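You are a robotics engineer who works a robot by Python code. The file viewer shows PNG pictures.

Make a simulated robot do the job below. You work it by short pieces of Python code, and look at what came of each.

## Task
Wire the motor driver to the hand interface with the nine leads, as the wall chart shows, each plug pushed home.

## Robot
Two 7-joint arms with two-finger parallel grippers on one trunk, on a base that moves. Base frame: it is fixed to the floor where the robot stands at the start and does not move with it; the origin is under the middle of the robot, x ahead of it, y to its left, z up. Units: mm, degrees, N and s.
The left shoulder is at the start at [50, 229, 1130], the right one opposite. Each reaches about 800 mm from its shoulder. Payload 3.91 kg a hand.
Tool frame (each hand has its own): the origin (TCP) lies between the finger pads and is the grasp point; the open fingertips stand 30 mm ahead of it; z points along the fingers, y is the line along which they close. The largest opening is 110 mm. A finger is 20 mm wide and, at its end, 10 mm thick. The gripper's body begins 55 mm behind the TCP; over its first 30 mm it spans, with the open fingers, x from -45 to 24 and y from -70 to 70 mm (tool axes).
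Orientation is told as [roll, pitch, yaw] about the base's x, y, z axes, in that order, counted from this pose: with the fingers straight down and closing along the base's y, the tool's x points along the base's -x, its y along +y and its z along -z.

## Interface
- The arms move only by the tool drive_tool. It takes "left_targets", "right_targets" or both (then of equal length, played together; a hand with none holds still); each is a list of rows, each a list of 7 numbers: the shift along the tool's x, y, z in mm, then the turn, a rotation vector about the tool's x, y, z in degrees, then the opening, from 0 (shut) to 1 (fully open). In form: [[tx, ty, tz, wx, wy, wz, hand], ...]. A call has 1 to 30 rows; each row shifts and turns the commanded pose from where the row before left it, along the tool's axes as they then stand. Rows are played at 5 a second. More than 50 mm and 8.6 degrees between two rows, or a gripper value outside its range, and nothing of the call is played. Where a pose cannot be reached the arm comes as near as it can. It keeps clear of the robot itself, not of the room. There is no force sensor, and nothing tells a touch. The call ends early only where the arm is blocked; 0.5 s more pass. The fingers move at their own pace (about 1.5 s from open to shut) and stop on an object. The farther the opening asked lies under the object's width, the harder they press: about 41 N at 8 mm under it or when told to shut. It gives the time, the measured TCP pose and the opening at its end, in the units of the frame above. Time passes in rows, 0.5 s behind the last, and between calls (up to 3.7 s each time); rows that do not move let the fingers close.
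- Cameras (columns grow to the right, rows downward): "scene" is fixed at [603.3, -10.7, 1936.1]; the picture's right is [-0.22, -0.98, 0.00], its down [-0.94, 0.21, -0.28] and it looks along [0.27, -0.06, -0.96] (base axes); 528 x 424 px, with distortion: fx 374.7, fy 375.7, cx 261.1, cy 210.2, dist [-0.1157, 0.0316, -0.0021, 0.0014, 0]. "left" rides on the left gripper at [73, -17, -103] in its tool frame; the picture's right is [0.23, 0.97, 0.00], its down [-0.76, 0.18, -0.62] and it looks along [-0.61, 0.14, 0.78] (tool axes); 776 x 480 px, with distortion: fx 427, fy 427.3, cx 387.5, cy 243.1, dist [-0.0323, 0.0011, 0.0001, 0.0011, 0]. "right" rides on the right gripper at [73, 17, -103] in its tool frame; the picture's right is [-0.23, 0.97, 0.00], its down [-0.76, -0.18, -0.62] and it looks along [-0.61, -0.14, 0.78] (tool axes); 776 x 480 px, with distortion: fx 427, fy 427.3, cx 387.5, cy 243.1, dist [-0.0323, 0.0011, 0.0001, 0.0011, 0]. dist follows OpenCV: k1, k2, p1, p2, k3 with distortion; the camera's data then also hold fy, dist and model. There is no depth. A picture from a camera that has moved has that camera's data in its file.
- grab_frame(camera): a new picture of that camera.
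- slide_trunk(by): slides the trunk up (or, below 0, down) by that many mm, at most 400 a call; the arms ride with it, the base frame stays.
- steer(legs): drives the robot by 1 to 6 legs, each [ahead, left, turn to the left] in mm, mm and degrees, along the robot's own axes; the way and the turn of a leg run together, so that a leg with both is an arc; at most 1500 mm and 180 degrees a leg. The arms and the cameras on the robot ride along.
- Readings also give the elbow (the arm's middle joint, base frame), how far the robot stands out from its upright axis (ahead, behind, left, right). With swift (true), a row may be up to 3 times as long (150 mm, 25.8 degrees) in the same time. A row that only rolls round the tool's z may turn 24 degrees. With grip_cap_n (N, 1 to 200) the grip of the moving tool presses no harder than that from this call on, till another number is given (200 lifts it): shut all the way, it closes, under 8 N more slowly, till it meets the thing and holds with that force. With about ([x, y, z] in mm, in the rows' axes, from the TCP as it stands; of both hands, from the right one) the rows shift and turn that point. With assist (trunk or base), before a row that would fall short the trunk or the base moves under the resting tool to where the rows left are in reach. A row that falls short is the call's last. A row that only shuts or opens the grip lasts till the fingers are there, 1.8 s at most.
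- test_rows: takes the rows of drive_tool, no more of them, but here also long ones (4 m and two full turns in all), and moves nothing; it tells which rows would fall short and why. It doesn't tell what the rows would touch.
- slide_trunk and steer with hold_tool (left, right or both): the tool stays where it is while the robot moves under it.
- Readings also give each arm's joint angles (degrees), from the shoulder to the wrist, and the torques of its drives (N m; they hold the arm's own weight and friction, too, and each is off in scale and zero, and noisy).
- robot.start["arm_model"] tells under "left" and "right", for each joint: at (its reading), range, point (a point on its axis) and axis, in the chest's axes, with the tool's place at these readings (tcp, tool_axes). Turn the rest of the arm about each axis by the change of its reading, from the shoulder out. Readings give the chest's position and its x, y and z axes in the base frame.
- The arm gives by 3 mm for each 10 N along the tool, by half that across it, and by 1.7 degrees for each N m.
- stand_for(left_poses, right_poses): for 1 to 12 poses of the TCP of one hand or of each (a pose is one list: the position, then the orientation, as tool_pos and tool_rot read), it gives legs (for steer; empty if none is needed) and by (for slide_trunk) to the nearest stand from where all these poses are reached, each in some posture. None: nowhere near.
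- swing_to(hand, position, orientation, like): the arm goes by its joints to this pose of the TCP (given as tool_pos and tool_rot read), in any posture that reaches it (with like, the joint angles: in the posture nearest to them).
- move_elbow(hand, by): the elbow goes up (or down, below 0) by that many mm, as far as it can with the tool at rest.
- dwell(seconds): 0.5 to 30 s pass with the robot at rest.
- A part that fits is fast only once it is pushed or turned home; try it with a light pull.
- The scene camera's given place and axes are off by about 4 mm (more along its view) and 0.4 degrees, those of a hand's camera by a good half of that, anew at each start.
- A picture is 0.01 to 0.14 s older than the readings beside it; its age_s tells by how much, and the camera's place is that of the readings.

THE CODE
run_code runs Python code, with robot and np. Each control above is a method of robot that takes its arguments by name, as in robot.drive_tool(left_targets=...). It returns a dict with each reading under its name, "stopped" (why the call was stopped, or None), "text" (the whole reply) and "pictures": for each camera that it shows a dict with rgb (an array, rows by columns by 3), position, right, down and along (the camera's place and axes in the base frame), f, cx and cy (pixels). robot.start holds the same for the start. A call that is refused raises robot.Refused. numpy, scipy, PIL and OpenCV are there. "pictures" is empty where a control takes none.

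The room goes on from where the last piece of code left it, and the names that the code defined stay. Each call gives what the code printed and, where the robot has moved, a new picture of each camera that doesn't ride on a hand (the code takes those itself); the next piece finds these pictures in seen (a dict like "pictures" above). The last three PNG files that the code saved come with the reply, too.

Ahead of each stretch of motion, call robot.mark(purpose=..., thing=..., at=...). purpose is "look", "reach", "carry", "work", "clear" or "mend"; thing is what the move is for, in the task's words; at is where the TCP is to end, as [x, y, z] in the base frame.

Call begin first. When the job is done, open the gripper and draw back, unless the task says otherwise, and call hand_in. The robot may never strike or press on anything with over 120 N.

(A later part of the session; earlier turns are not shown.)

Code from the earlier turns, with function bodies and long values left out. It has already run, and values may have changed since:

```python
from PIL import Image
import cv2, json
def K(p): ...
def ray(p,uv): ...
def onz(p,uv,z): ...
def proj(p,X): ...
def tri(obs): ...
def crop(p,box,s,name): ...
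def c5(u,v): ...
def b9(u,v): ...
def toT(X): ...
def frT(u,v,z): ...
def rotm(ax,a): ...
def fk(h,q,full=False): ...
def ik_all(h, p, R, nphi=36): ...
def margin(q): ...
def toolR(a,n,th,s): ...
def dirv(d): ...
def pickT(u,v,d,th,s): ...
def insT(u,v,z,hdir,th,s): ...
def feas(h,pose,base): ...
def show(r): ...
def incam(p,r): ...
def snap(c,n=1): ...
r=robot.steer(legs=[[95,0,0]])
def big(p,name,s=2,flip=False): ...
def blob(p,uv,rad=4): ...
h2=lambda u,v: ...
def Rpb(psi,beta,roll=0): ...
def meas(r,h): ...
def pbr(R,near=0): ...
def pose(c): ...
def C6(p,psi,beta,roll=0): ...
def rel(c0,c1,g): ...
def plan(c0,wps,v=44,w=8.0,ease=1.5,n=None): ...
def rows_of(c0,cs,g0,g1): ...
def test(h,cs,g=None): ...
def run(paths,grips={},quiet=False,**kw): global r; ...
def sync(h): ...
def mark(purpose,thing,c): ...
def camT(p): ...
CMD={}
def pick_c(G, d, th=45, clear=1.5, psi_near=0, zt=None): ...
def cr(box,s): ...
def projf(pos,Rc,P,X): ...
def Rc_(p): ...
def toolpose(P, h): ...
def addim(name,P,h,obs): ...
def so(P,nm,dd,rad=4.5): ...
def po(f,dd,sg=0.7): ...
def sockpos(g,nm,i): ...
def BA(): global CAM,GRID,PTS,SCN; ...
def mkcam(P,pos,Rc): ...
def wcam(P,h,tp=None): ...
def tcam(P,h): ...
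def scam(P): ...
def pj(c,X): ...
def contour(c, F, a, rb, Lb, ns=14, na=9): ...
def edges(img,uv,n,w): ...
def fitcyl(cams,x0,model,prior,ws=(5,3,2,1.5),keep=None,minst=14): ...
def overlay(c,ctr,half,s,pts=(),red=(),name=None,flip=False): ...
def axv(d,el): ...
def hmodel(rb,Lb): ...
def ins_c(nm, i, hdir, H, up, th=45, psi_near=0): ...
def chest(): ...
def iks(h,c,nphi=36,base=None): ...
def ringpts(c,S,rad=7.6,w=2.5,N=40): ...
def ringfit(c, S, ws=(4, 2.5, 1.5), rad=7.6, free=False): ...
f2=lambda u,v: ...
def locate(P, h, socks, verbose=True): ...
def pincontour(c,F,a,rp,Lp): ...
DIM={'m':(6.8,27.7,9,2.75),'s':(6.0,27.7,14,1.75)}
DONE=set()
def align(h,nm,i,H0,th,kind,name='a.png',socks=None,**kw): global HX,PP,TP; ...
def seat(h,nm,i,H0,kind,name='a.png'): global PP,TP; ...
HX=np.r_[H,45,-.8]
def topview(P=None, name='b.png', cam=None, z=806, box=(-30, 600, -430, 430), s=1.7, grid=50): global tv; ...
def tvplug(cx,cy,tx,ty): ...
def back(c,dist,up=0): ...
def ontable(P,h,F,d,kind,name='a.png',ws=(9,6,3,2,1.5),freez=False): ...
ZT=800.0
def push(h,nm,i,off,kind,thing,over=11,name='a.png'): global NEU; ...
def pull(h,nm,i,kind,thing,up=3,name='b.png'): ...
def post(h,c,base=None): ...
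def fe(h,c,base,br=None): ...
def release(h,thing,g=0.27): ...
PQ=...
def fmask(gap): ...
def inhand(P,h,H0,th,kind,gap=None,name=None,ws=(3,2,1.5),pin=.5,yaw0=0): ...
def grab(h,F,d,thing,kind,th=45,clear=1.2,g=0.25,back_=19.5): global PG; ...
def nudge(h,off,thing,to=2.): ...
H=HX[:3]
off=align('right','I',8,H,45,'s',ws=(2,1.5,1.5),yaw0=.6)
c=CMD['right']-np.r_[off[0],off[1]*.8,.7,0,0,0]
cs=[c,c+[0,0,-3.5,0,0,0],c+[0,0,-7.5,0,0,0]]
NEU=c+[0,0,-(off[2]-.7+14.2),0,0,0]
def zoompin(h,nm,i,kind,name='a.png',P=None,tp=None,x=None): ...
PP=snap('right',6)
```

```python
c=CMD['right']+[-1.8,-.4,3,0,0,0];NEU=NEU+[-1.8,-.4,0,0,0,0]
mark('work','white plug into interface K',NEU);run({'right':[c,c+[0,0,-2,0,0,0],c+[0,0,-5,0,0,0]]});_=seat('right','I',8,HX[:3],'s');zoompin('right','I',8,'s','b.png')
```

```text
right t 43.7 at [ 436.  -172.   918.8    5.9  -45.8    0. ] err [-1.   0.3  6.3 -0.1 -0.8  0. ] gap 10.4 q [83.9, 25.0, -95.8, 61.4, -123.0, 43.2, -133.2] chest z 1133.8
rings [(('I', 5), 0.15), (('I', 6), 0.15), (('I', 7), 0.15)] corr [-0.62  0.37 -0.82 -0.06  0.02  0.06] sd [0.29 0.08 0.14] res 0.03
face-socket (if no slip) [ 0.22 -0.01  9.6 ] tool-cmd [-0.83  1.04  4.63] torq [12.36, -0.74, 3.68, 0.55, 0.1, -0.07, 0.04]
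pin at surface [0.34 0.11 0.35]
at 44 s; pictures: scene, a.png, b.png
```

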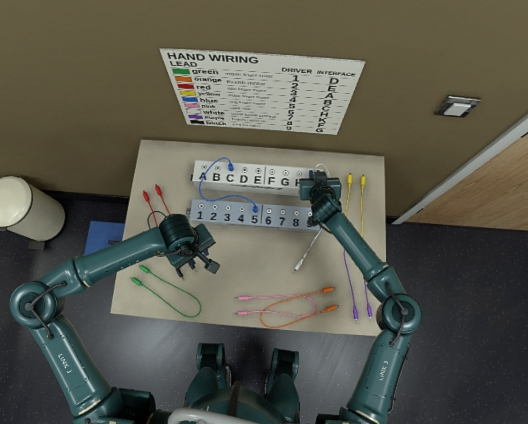

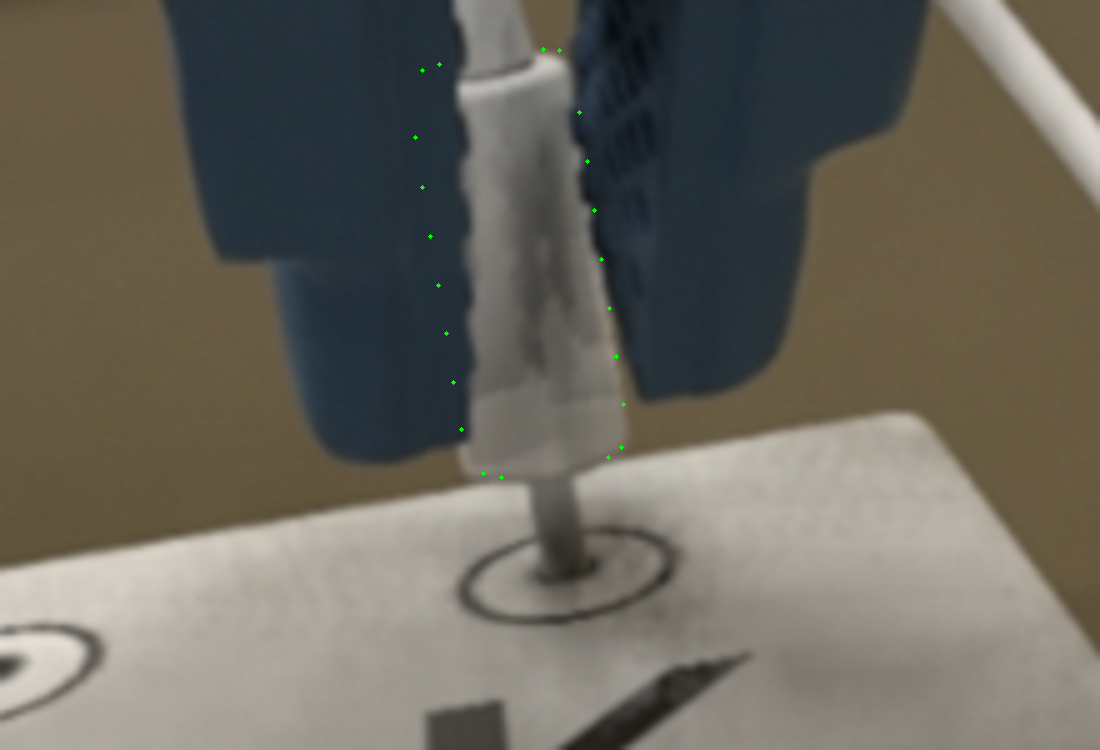

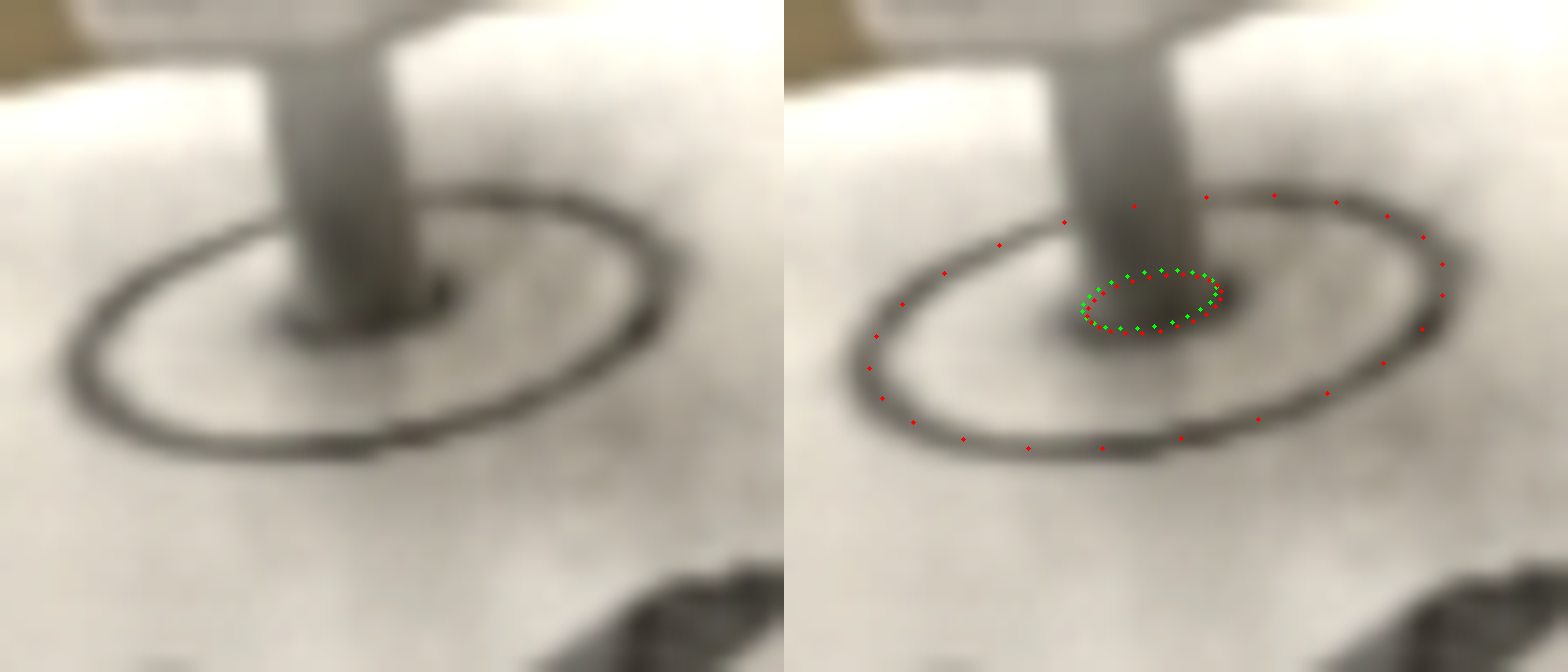

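```python
c=CMD['right'];print(NEU-c)
run({'right':[c+[0,0,-4.2*k,0,0,0] for k in(1,2,3,4)]});_=seat('right','I',8,HX[:3],'s')
```

```text
[ 0.    0.   -5.73  0.    0.    0.  ]
right t 44.7 at [ 436.5 -172.2  907.6    6.1  -46.2   -0.1] err [-0.6  0.1 11.9  0.1 -1.2 -0.1] gap 10.4 q [82.8, 24.5, -96.0, 60.5, -124.3, 41.8, -132.4] chest z 1134.2
rings [(('I', 5), 0.16), (('I', 6), 0.15), (('I', 7), 0.15)] corr [-0.82  1.58 -0.02 -0.02  0.01  0.05] sd [0.29 0.08 0.13] res 0.06
face-socket (if no slip) [0.58 0.05 0.28] tool-cmd [-0.69  1.06 11.94] torq [6.77, -1.92, 0.96, 0.58, 0.67, 0.36, 0.04]
at 45 s; pictures: scene, a.png
```

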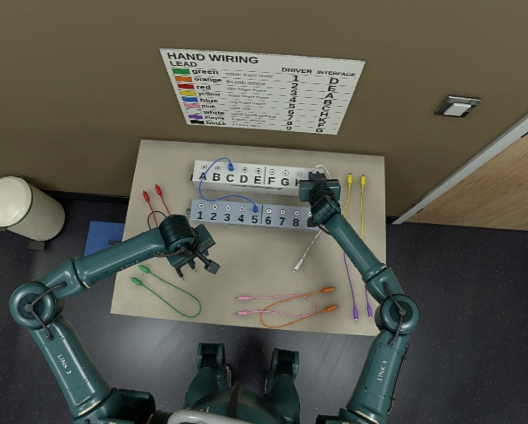

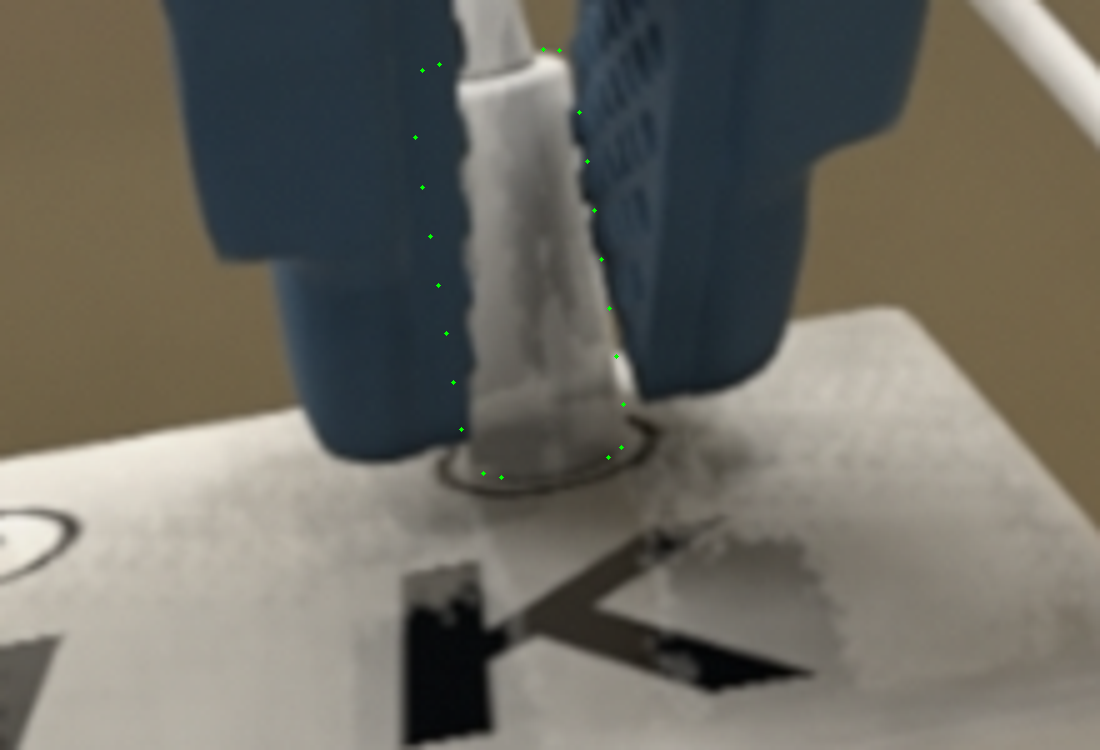

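```python
def pull(h,nm,i,kind,thing,up=3,name='a.png',extra=0):
    mark('work','light pull on '+thing,NEU);c0=CMD[h]
    run({h:([c0+[0,0,-extra,0,0,0]]*2 if extra else [])+[(c0+NEU)/2,NEU,NEU+[0,0,up,0,0,0]]})
    im=seat(h,nm,i,HX[:3],kind,name);DONE.add((nm,i));return im
_=pull('right','I',8,'s','white plug in interface K',extra=3)
S=snap('scene',3);_=topview(S)
```

```text
right t 45.9 at [ 436.1 -172.1  909.2    6.1  -45.4   -0.1] err [-0.9  0.2 -0.6  0.1 -0.4 -0.1] gap 10.4 q [83.3, 24.5, -95.9, 60.4, -122.6, 42.7, -133.7] chest z 1133.6
rings [(('I', 5), 0.15), (('I', 6), 0.15), (('I', 7), 0.15)] corr [-0.29  0.91  0.01 -0.04  0.    0.04] sd [0.27 0.08 0.13] res 0.03
face-socket (if no slip) [ 0.49 -0.02  0.47] tool-cmd [-0.3   1.05 -1.58] torq [18.49, -1.12, 6.65, -0.42, -0.44, -0.61, -0.03]
at 46 s; pictures: scene, a.png, b.png
```

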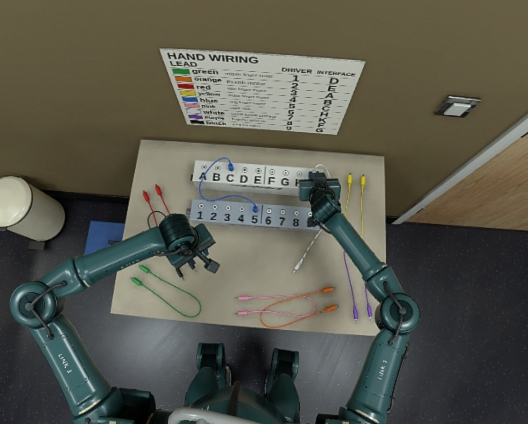

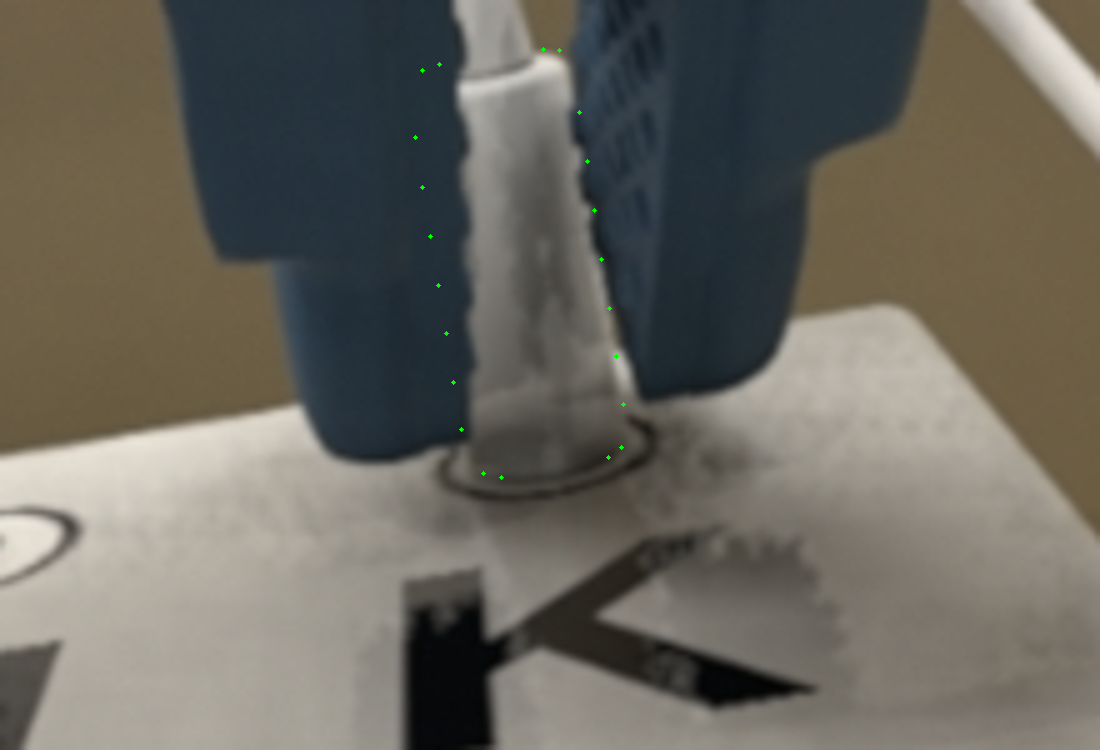

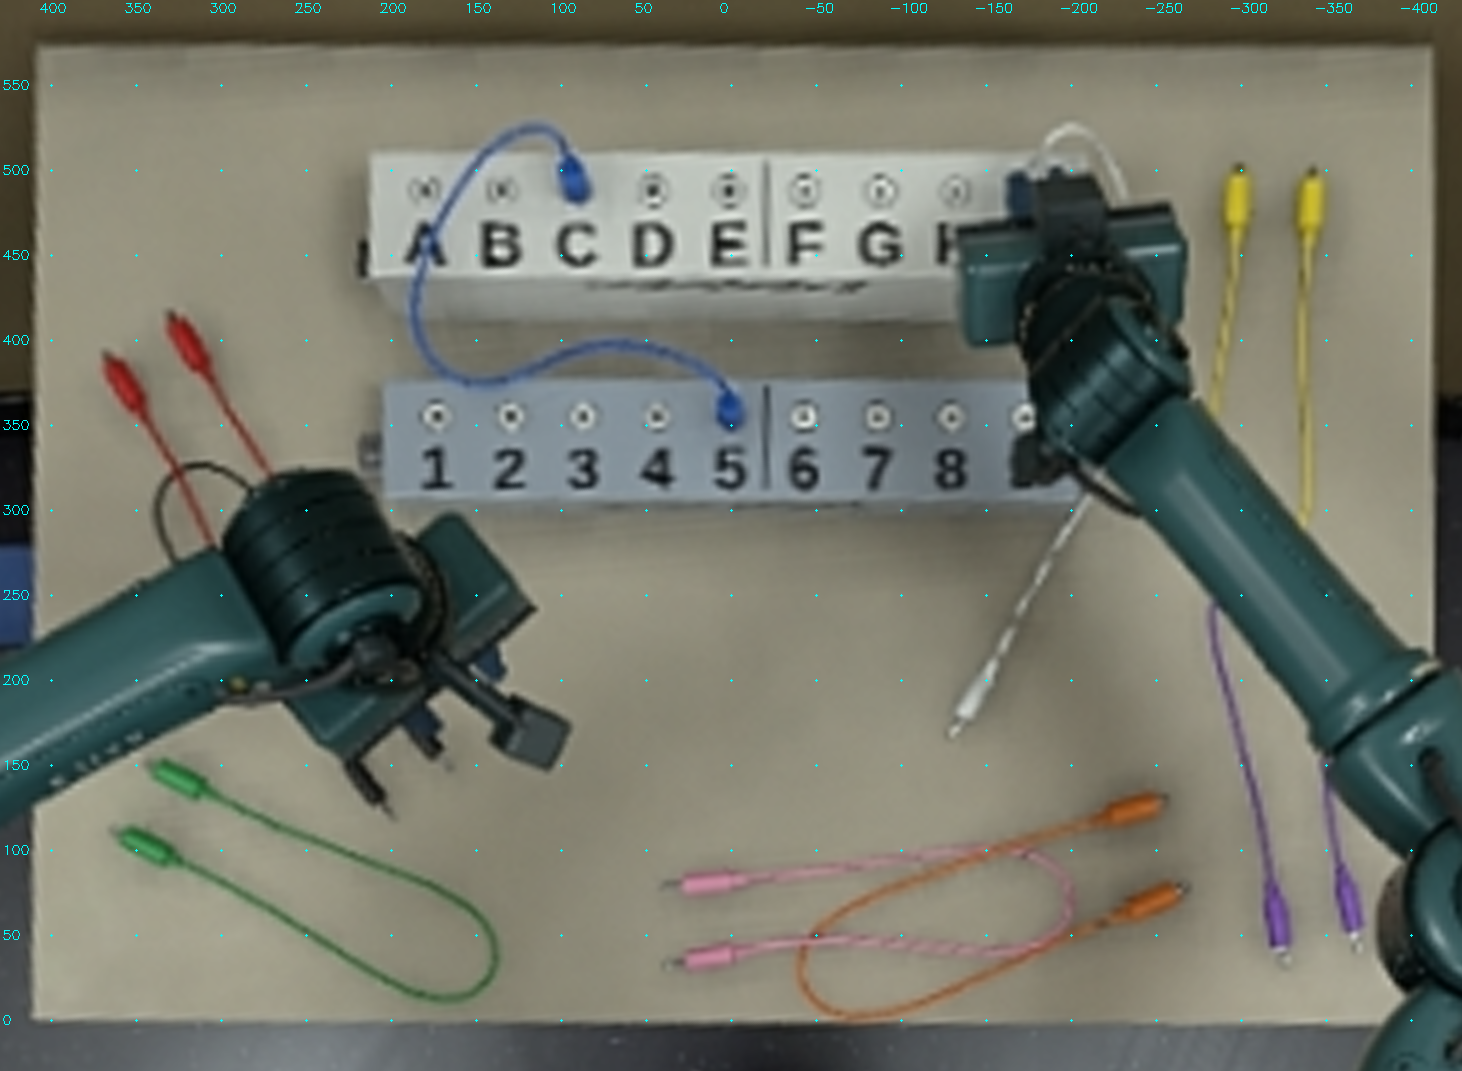

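```python
def to_next(h,rel_thing,thing,F,d,kind,via,psi_near=0,th=45,other=None,go=True,preh=45,lead=0):
    pk=pick_c(F-19.5*dirv(d),d,th=th,psi_near=psi_near);pre=pk+[0,0,preh,0,0,0]
    b=back(NEU,45,5);last=via[-1] if via else b
    ap=pre+np.r_[(last[:2]-pre[:2])*.1,32,(last[3:]-pre[3:])*.14]
    cs=plan(NEU,[b]+via+[ap,pre]);t=test(h,[NEU]+list(cs));t2=test(h,[NEU]+list(cs[1::2])+[pk])
    if not go or 'every row' not in t['text'] or 'every row' not in t2['text']: return None
    release(h,rel_thing);mark('reach',thing,pk);paths={h:cs}
    if other: paths.update(other)
    run(paths);return look_plug(h,F,d,kind)
def look_plug(h,F,d,kind):
    global PQ,S
    PQ=snap(h,3);out=ontable(PQ,h,F,d,kind);S=snap('scene',3);_=topview(S);return out
F,d=tvplug(966,714,951,737)
out=to_next('right','white plug in K','white lead, second plug',F,d,'s',[C6([325,-165,975],-8,-12)])
```

```text
F [ 168.27 -130.59  806.  ] d 146.8886580396279
test right 16 every row is in reach
test right 9 every row is in reach
right t 50.2 at [ 194.8 -149.7  876.4  -33.2   45.     0.2] err [-1.6 -0.8  1.6 -0.1  0.   0.2] gap 29.7 q [75.1, 26.6, -85.4, 56.6, -59.8, 101.6, -116.0] chest z 1133.2
on table [ 171.49 -130.57  148.55] {'n': 19, 'med': 0.13, 'out': 2} free z [ 144.03 -112.02  144.33  804.02] {'n': 10, 'med': 0.09, 'out': 0}
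at 50 s; pictures: scene, a.png, b.png
```

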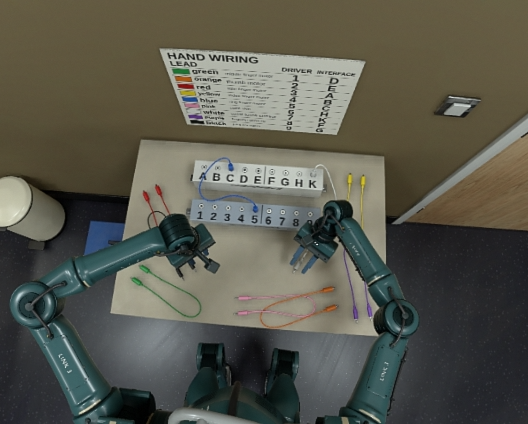

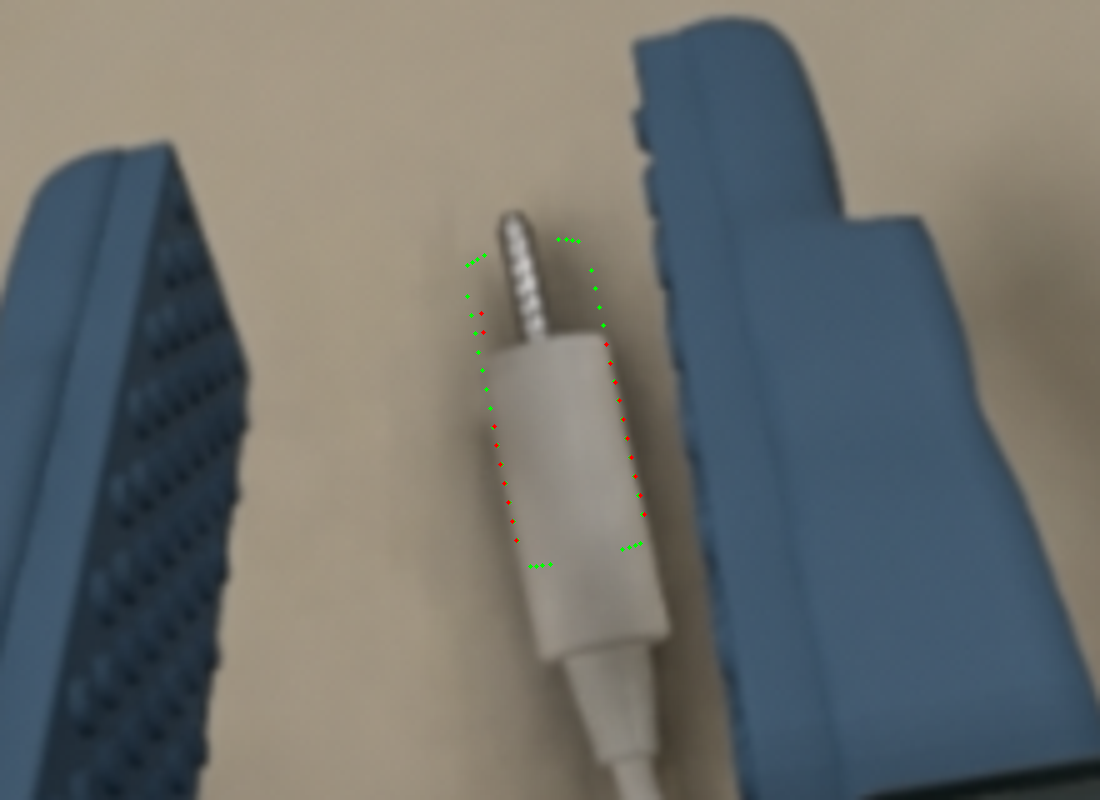

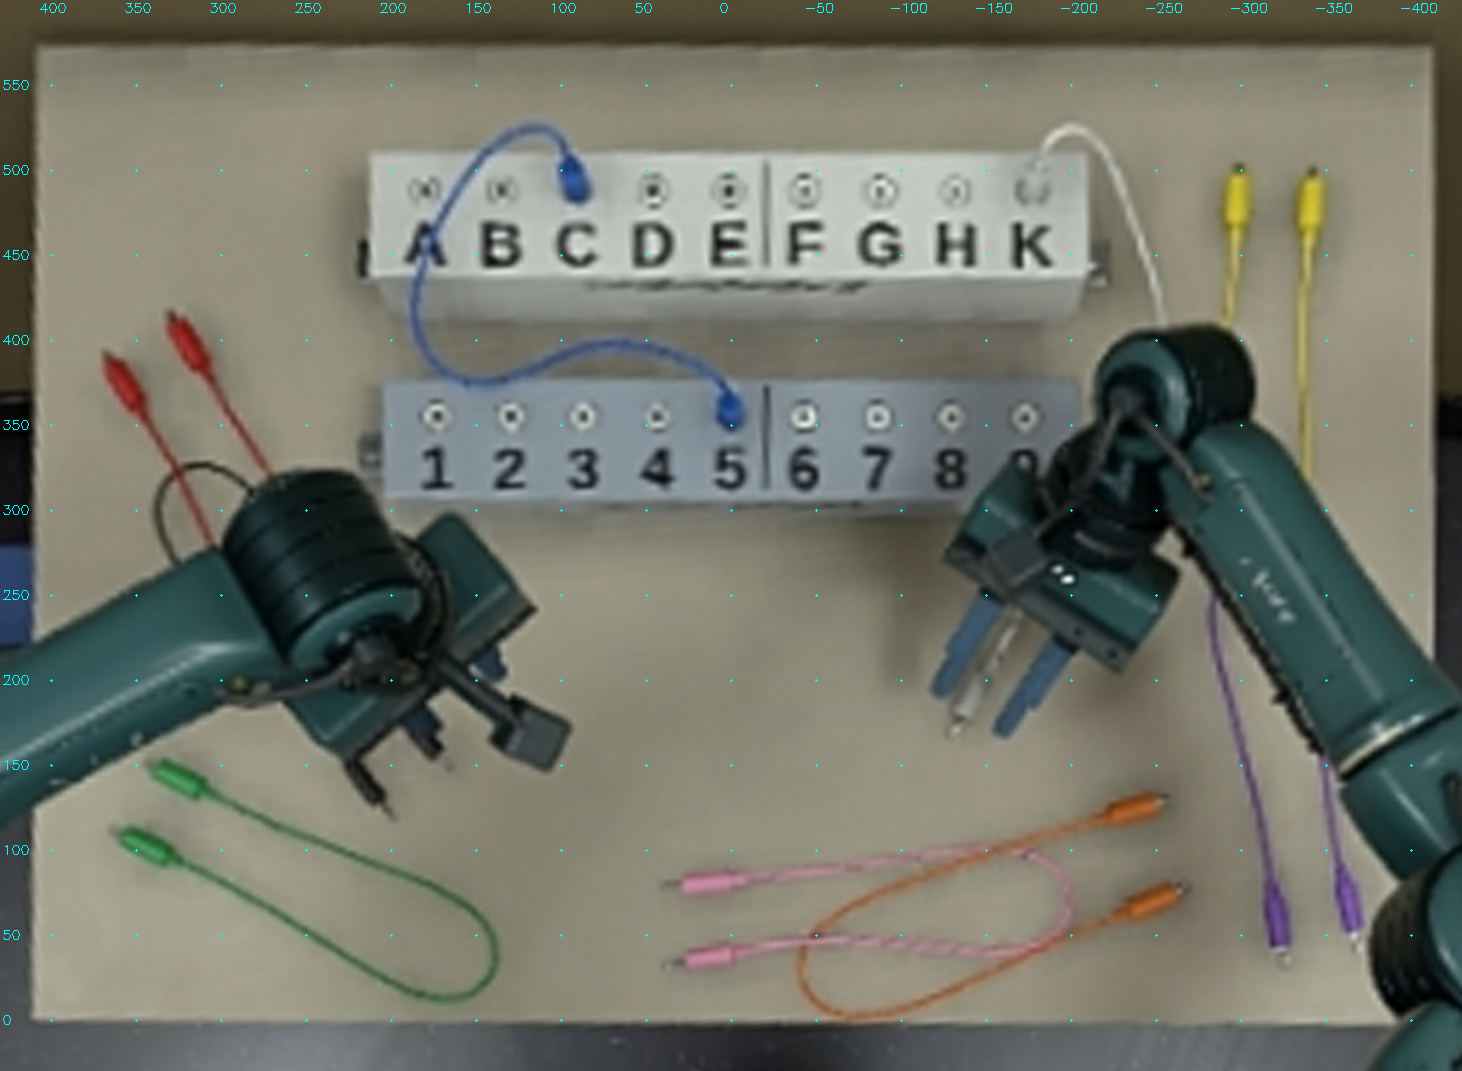

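```python
def coarse(P,h,F,d,kind,ra=16,rl=8,rd=12):
    rb,Lb=DIM[kind][:2];c=wcam(P,h);z=ZT+rb;img=cv2.GaussianBlur(P['rgb'].astype(np.float32),(0,0),1.2);best=(-1,)
    gx=cv2.Sobel(img,cv2.CV_32F,1,0);gy=cv2.Sobel(img,cv2.CV_32F,0,1)
    for dd in np.arange(-rd,rd+1,3):
        a=dirv(d+dd);l=dirv(d+dd+90);F0=np.r_[F[:2],z]-14*dirv(d)+14*a;uv,n,kd,X=contour(c,F0,a,rb,Lb,ns=10)
        A,L_=np.meshgrid(np.arange(-ra,ra+.1,.7),np.arange(-rl,rl+.1,.6));sh=A.reshape(-1,1)*a+L_.reshape(-1,1)*l
        q=pj(c,(X[None]+sh[:,None]).reshape(-1,3)).round().astype(int);q[:,0]=q[:,0].clip(0,775);q[:,1]=q[:,1].clip(0,479);nn=np.tile(n,(len(sh),1))
        g=np.linalg.norm(gx[q[:,1],q[:,0]]*nn[:,:1]+gy[q[:,1],q[:,0]]*nn[:,1:],axis=1);sc_=np.sqrt(np.minimum(g,200)).reshape(len(sh),-1).sum(1);k=sc_.argmax()
        if sc_[k]>best[0]: best=(sc_[k],F0+sh[k],d+dd)
    return best[1],best[2]
def look_plug(h,F,d,kind,new=True,**kw):
    global PQ,S
    if new: PQ=snap(h,3);S=snap('scene',3);_=topview(S)
    F,d=coarse(PQ,h,F,d,kind,**kw);return ontable(PQ,h,F,d,kind,ws=(3,2,1.5,1.5))
F,d,info=look_plug('right',F,d,'s',new=False)
if info['n']>30 and info['med']<.35 and abs(F[0]-179)<3: H=grab('right',F,d,'white lead, second plug','s',clear=1.0,g=.23)
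```

```text
on table [ 179.13 -135.23  148.61] {'n': 39, 'med': 0.14, 'out': 2} free z [ 179.26 -135.3   148.74  806.59] {'n': 39, 'med': 0.13, 'out': 2}
right t 51.8 at [ 207.3 -152.7  829.3  -31.6   44.9   -0.2] err [-0.6  0.1  0.  -0.2 -0.1 -0.2] gap 10.6 q [72.1, 19.8, -87.1, 42.7, -63.1, 102.7, -126.0] chest z 1133.2
H0 [ 7.44  0.   40.13] a,n 33.63800927210292 -23.11895456264958
in hand [ 7.64 -0.04 40.33 45.   -0.03] shift [ 0.28 -0.04 -0.03] free depth [-0.31  0.13 -0.22  1.43] n 27 med 0.13
at 52 s; pictures: scene, a.png, b.png
```

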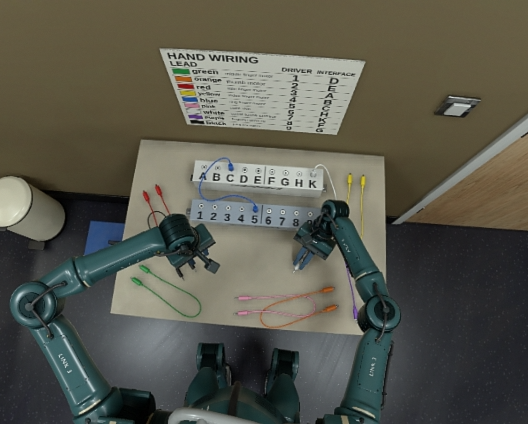

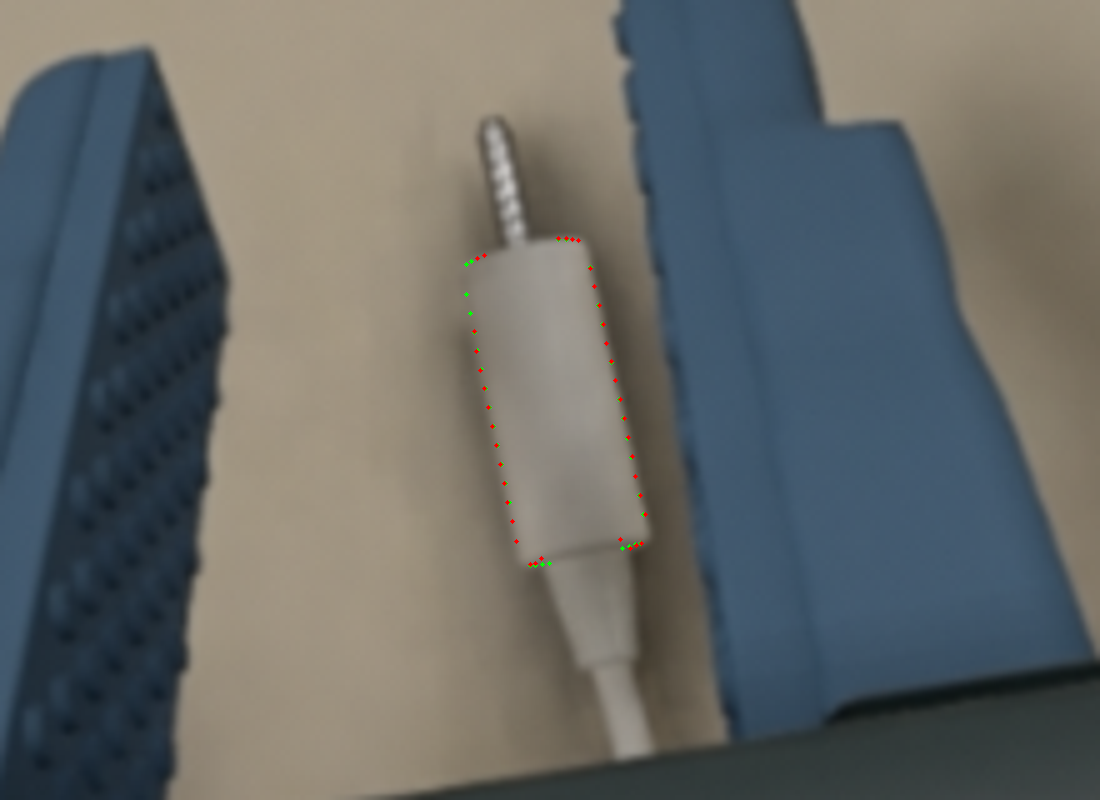

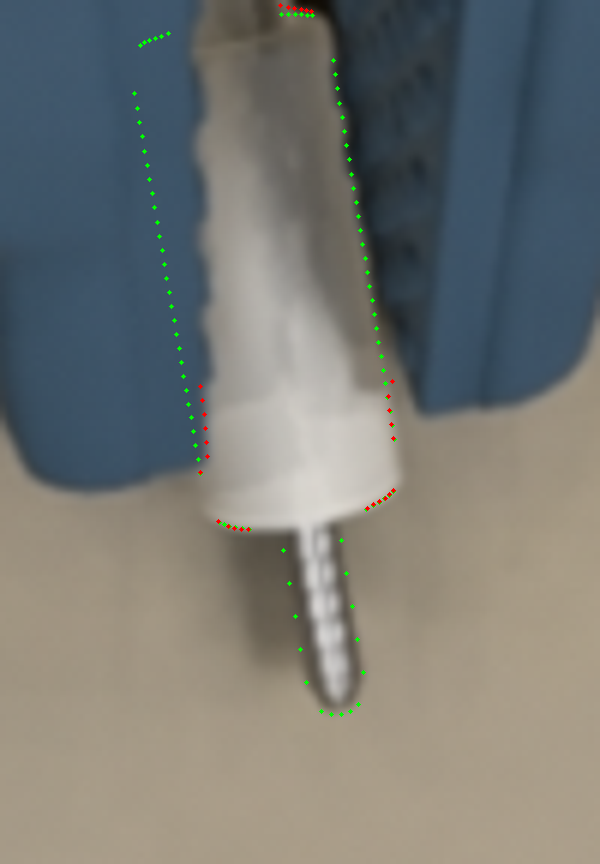

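```python
def carry(h,nm,i,hdir,kind,thing,via,th=45,tip=4.,lift=35,go=True,drop=24,ap=None,**kw):
    global off
    c0=CMD[h];hov=ins_c(nm,i,hdir,H,DIM[kind][2]+tip,th=th,psi_near=via[-1][3])+BIAS[h]
    l=c0+np.r_[0,0,lift,(via[0][3:]-c0[3:])*.12];a=hov+np.r_[0,0,drop,0,0,0] if ap is None else hov+ap
    cs=list(plan(c0,([l] if lift else [])+via+[a],ease=1.3,**kw))+[hov+(a-hov)*.4,hov+(a-hov)*.1,hov]
    t=test(h,cs)
    if not go or 'every row' not in t['text']: return
    mark('carry',thing,hov);run({h:cs})
    if r['stopped']: return
    off=align(h,nm,i,H,th,kind,ws=(2,1.5,1.5));topview(snap('scene',3))
BIAS={'left':np.zeros(6),'right':np.array([1,-.8,-.5,0,0,0])}
carry('right','D',6,186,'s','white lead to driver 7',[C6([262,-118,918],-12,-4)])
```

```text
test right 17 every row is in reach
right t 55.6 at [322.2 -89.  891.6   5.8 -44.9  -0. ] err [-1.  -1.  -0.  -0.2  0.1 -0. ] gap 10.5 q [85.8, 26.8, -103.6, 90.8, -139.9, 57.3, -101.4] chest z 1133.0
rings [(('D', 3), 0.15), (('D', 5), 0.15), (('D', 6), 0.17), (('D', 7), 0.15), (('D', 8), 0.15)] corr [ 0.25  0.89  0.57 -0.09 -0.01  0.05] sd [0.11 0.06 0.06] res 0.04
in hand [ 7.6   0.02 40.3  45.   -0.  ] shift [-0.05  0.06 -0.  ] free depth [-0.15  0.09 -0.01  0.23] n 39 med 0.2
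tip-socket [ 0.46 -0.93  3.28] face height 17.48 axis [-0. -0. -1.] tool-cmd [-0.45 -0.01 -0.22] [-0.08  0.12 -0.15] torq [13.54, -1.54, 6.18, -0.43, -0.67, -0.29, 0.02]
at 56 s; pictures: scene, a.png, b.png
```

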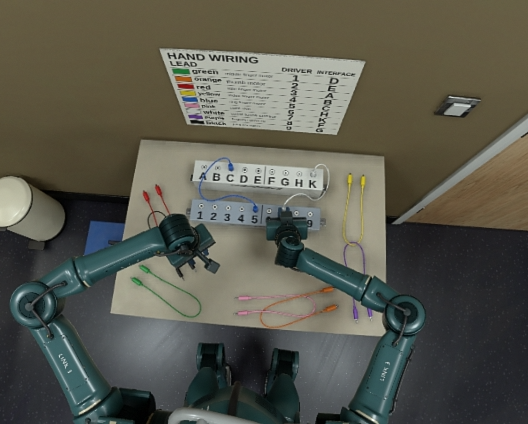

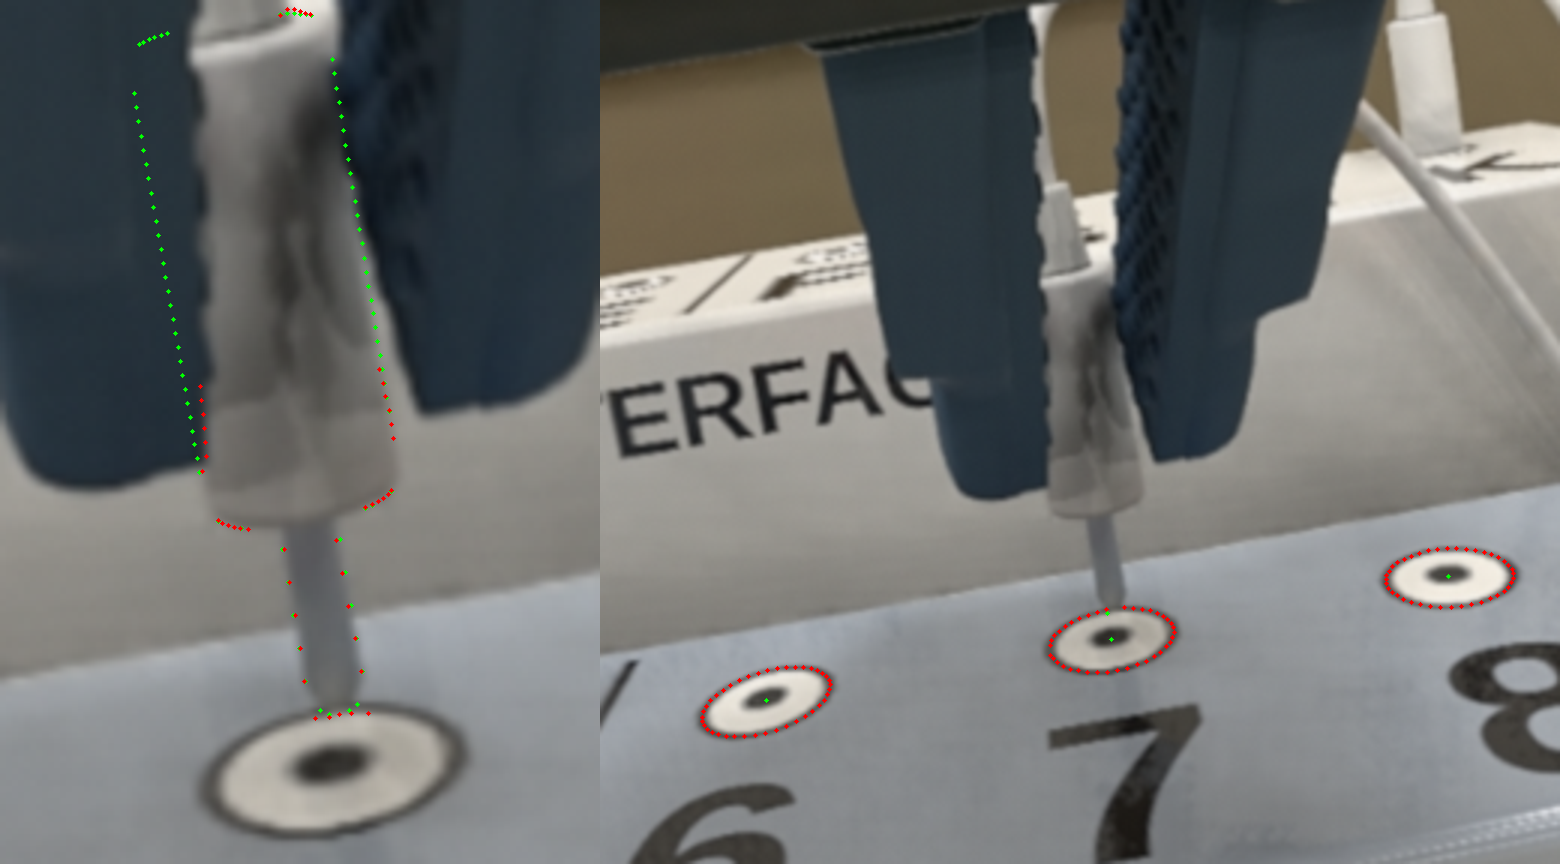

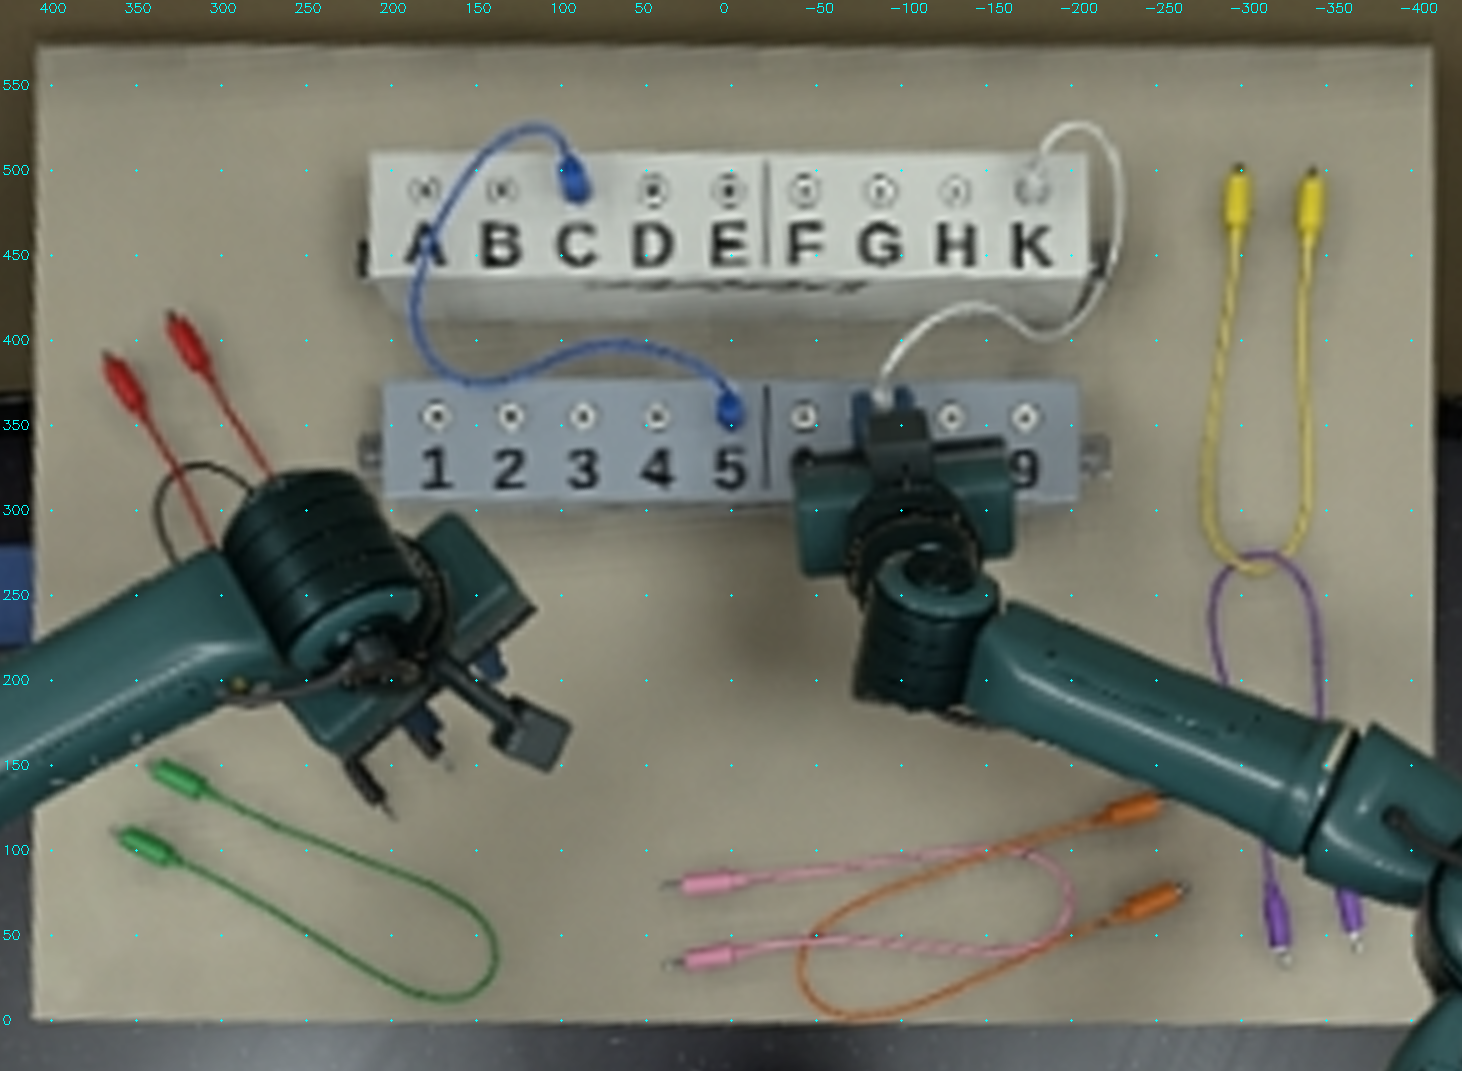

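```python
def seat(h,nm,i,H0,kind,name='a.png'):
    global PP,TP,FS
    PP=snap(h,2);tp,ob,E=locate(PP,h,[(nm,j) for j in range(9) if (nm,j) not in DONE and j!=i]);TP=tp;S_=sockpos(GRID,nm,i);FS=tp[0]+tp[1]@H0-S_
    print('face-socket (if no slip)',FS,'tool-cmd',tp[0]-CMD[h][:3],'torq',r[h+'_joint torques'])
    ct=tcam(PP,h);md=hmodel(*DIM[kind][:2]);u=contour(ct,*md(HX))[0]
    return overlay(ct,pj(ct,H0)[0]+[0,15],(110,75),5,u[::2],(),name,flip=True)
def enter(h,nm,i,kind,thing,off,depth=7):
    global NEU
    c=CMD[h]-np.r_[off[0],off[1],max(0,off[2]-2),0,0,0];z0=min(2,off[2]);NEU=c-[0,0,z0+DIM[kind][2],0,0,0]
    mark('work',thing,NEU);run({h:[c,c-[0,0,z0+.3,0,0,0],c-[0,0,z0+depth/2,0,0,0],c-[0,0,z0+depth,0,0,0]]})
    seat(h,nm,i,HX[:3],kind);zoompin(h,nm,i,kind,'b.png');return DIM[kind][2]-FS[2]
def home(h,nm,i,kind,thing,over=13):
    mark('work',thing,NEU);c=CMD[h];t=NEU-[0,0,over,0,0,0];n=int(np.ceil((c[2]-t[2])/4.5))
    run({h:[c+(t-c)*(k+1)/n for k in range(n)]});seat(h,nm,i,HX[:3],kind)
addim('Q3',PP,'right',PP['ob'])
dep=enter('right','D',6,'s','white plug into driver 7',off);print('depth',dep)
if dep>2.5: home('right','D',6,'s','white plug into driver 7')
```

```text
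right t 56.7 at [322.9 -87.7 884.1   5.7 -45.3   0.1] err [ 0.2 -0.7  2.7 -0.3 -0.3  0.1] gap 10.5 q [84.8, 26.5, -103.9, 90.6, -141.7, 57.0, -100.3] chest z 1133.0
rings [(('D', 3), 0.15), (('D', 5), 0.16), (('D', 7), 0.15), (('D', 8), 0.15)] corr [-0.87  0.61  0.8  -0.11  0.01  0.03] sd [0.1  0.08 0.06] res 0.09
face-socket (if no slip) [ 0.3   0.05 10.2 ] tool-cmd [-0.39 -0.    2.63] torq [11.46, -0.98, 4.63, 0.85, 0.02, -0.06, 0.04]
pin at surface [0.35 0.05 0.35]
depth 3.995283104905024
right t 57.9 at [322.  -87.2 874.3   5.8 -45.9  -0.1] err [-0.7 -0.1 13.1 -0.2 -0.9 -0.1] gap 10.5 q [83.2, 26.1, -104.2, 89.8, -144.3, 56.2, -98.9] chest z 1132.4
rings [(('D', 3), 0.15), (('D', 5), 0.16), (('D', 7), 0.17), (('D', 8), 0.15)] corr [ 0.03 -0.07 -0.28 -0.08  0.    0.  ] sd [0.08 0.07 0.05] res 0.05
face-socket (if no slip) [ 0.23  0.11 -0.15] tool-cmd [-0.91  0.09 12.17] torq [3.82, -2.48, 0.01, 0.16, 1.42, -0.44, 0.02]
at 58 s; pictures: scene, b.png, a.png
```

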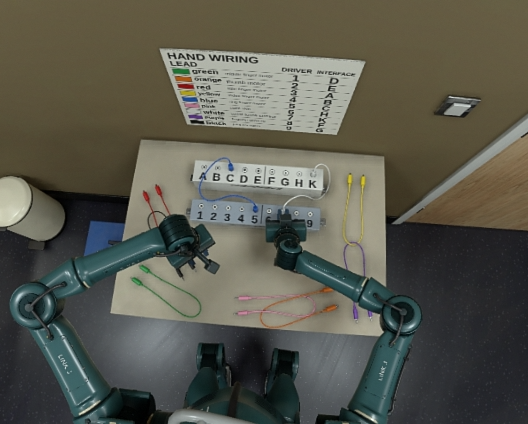

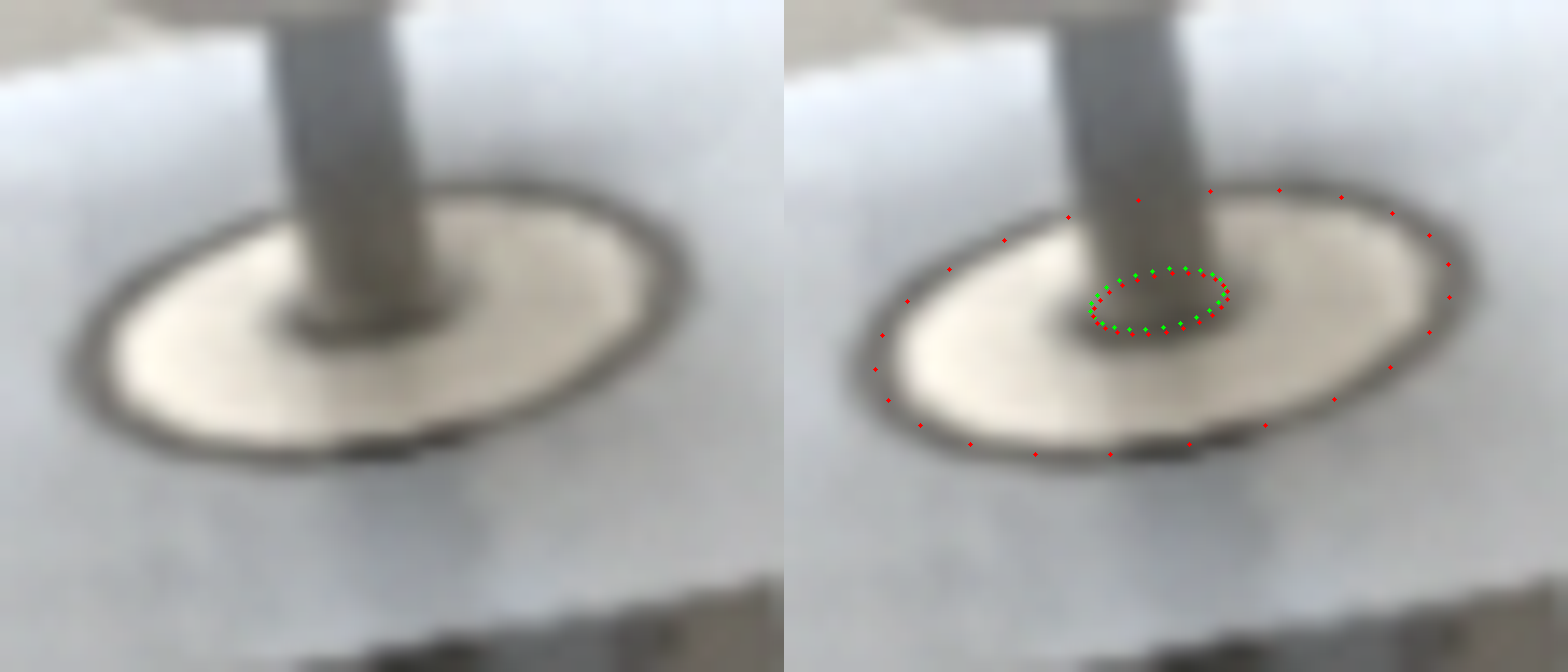

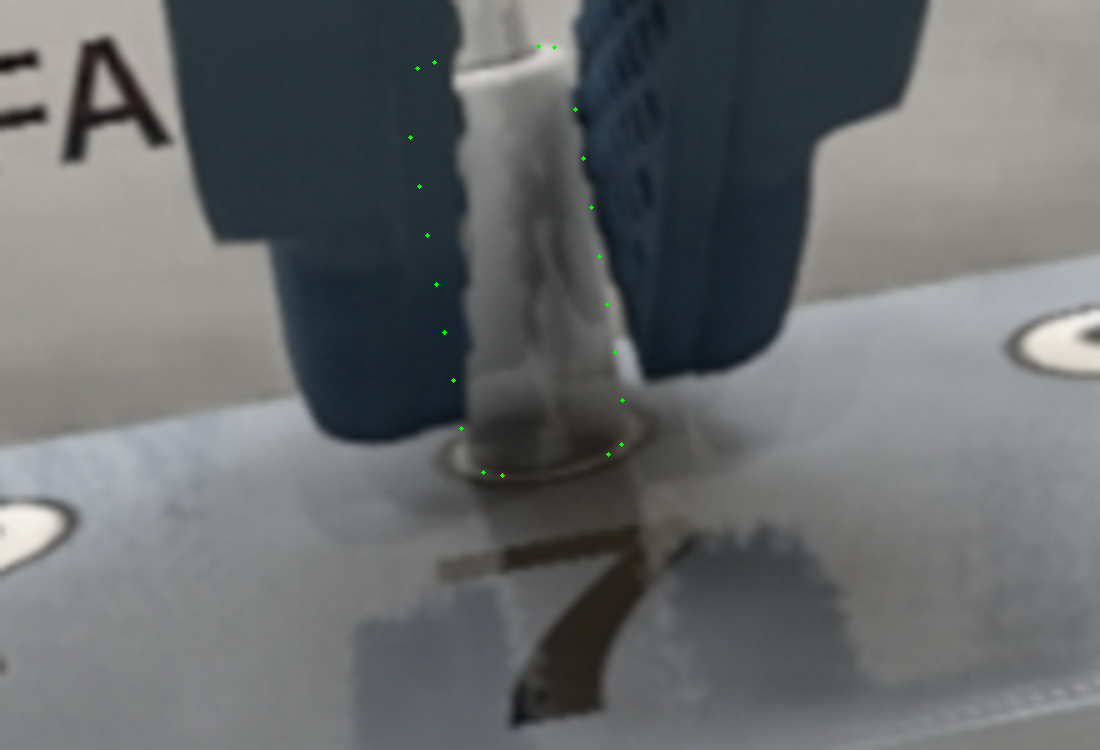

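```python
_=pull('right','D',6,'s','white plug in driver 7',name='c.png')
if abs(FS[2])<.7:
    F=np.array([80.3,28.2,806]);d=96.4
    out=to_next('right','white plug in 7','pink lead, first plug',F,d,'s',[C6([205,-65,945],-28,-8)])
```

```text
right t 58.8 at [323.5 -86.8 875.4   5.8 -44.7   0. ] err [ 0.7  0.2 -1.8 -0.2  0.3  0. ] gap 10.5 q [84.0, 26.2, -104.1, 89.7, -141.8, 56.4, -100.4] chest z 1133.2
rings [(('D', 3), 0.17), (('D', 5), 0.16), (('D', 7), 0.18), (('D', 8), 0.15)] corr [-0.98  0.54 -0.38 -0.09  0.02  0.03] sd [0.09 0.07 0.05] res 0.11
face-socket (if no slip) [ 0.4   0.12 -0.06] tool-cmd [ 0.05  0.09 -3.2 ] torq [17.44, -0.88, 8.03, 0.52, -1.15, -0.1, 0.0]
test right 20 every row is in reach
test right 11 every row is in reach
right t 63.8 at [ 82.9  -3.7 875.4 -83.5  45.1   0.1] err [-1.2  1.5  0.6  0.1  0.1  0.1] gap 29.4 q [61.4, 40.1, -80.3, 113.8, -90.7, 50.3, -33.3] chest z 1133.0
on table [80.57 29.27 95.55] {'n': 43, 'med': 0.14, 'out': 4} free z [ 80.38  29.72  95.55 804.18] {'n': 44, 'med': 0.1, 'out': 5}
at 64 s; pictures: scene, c.png, b.png, a.png
```

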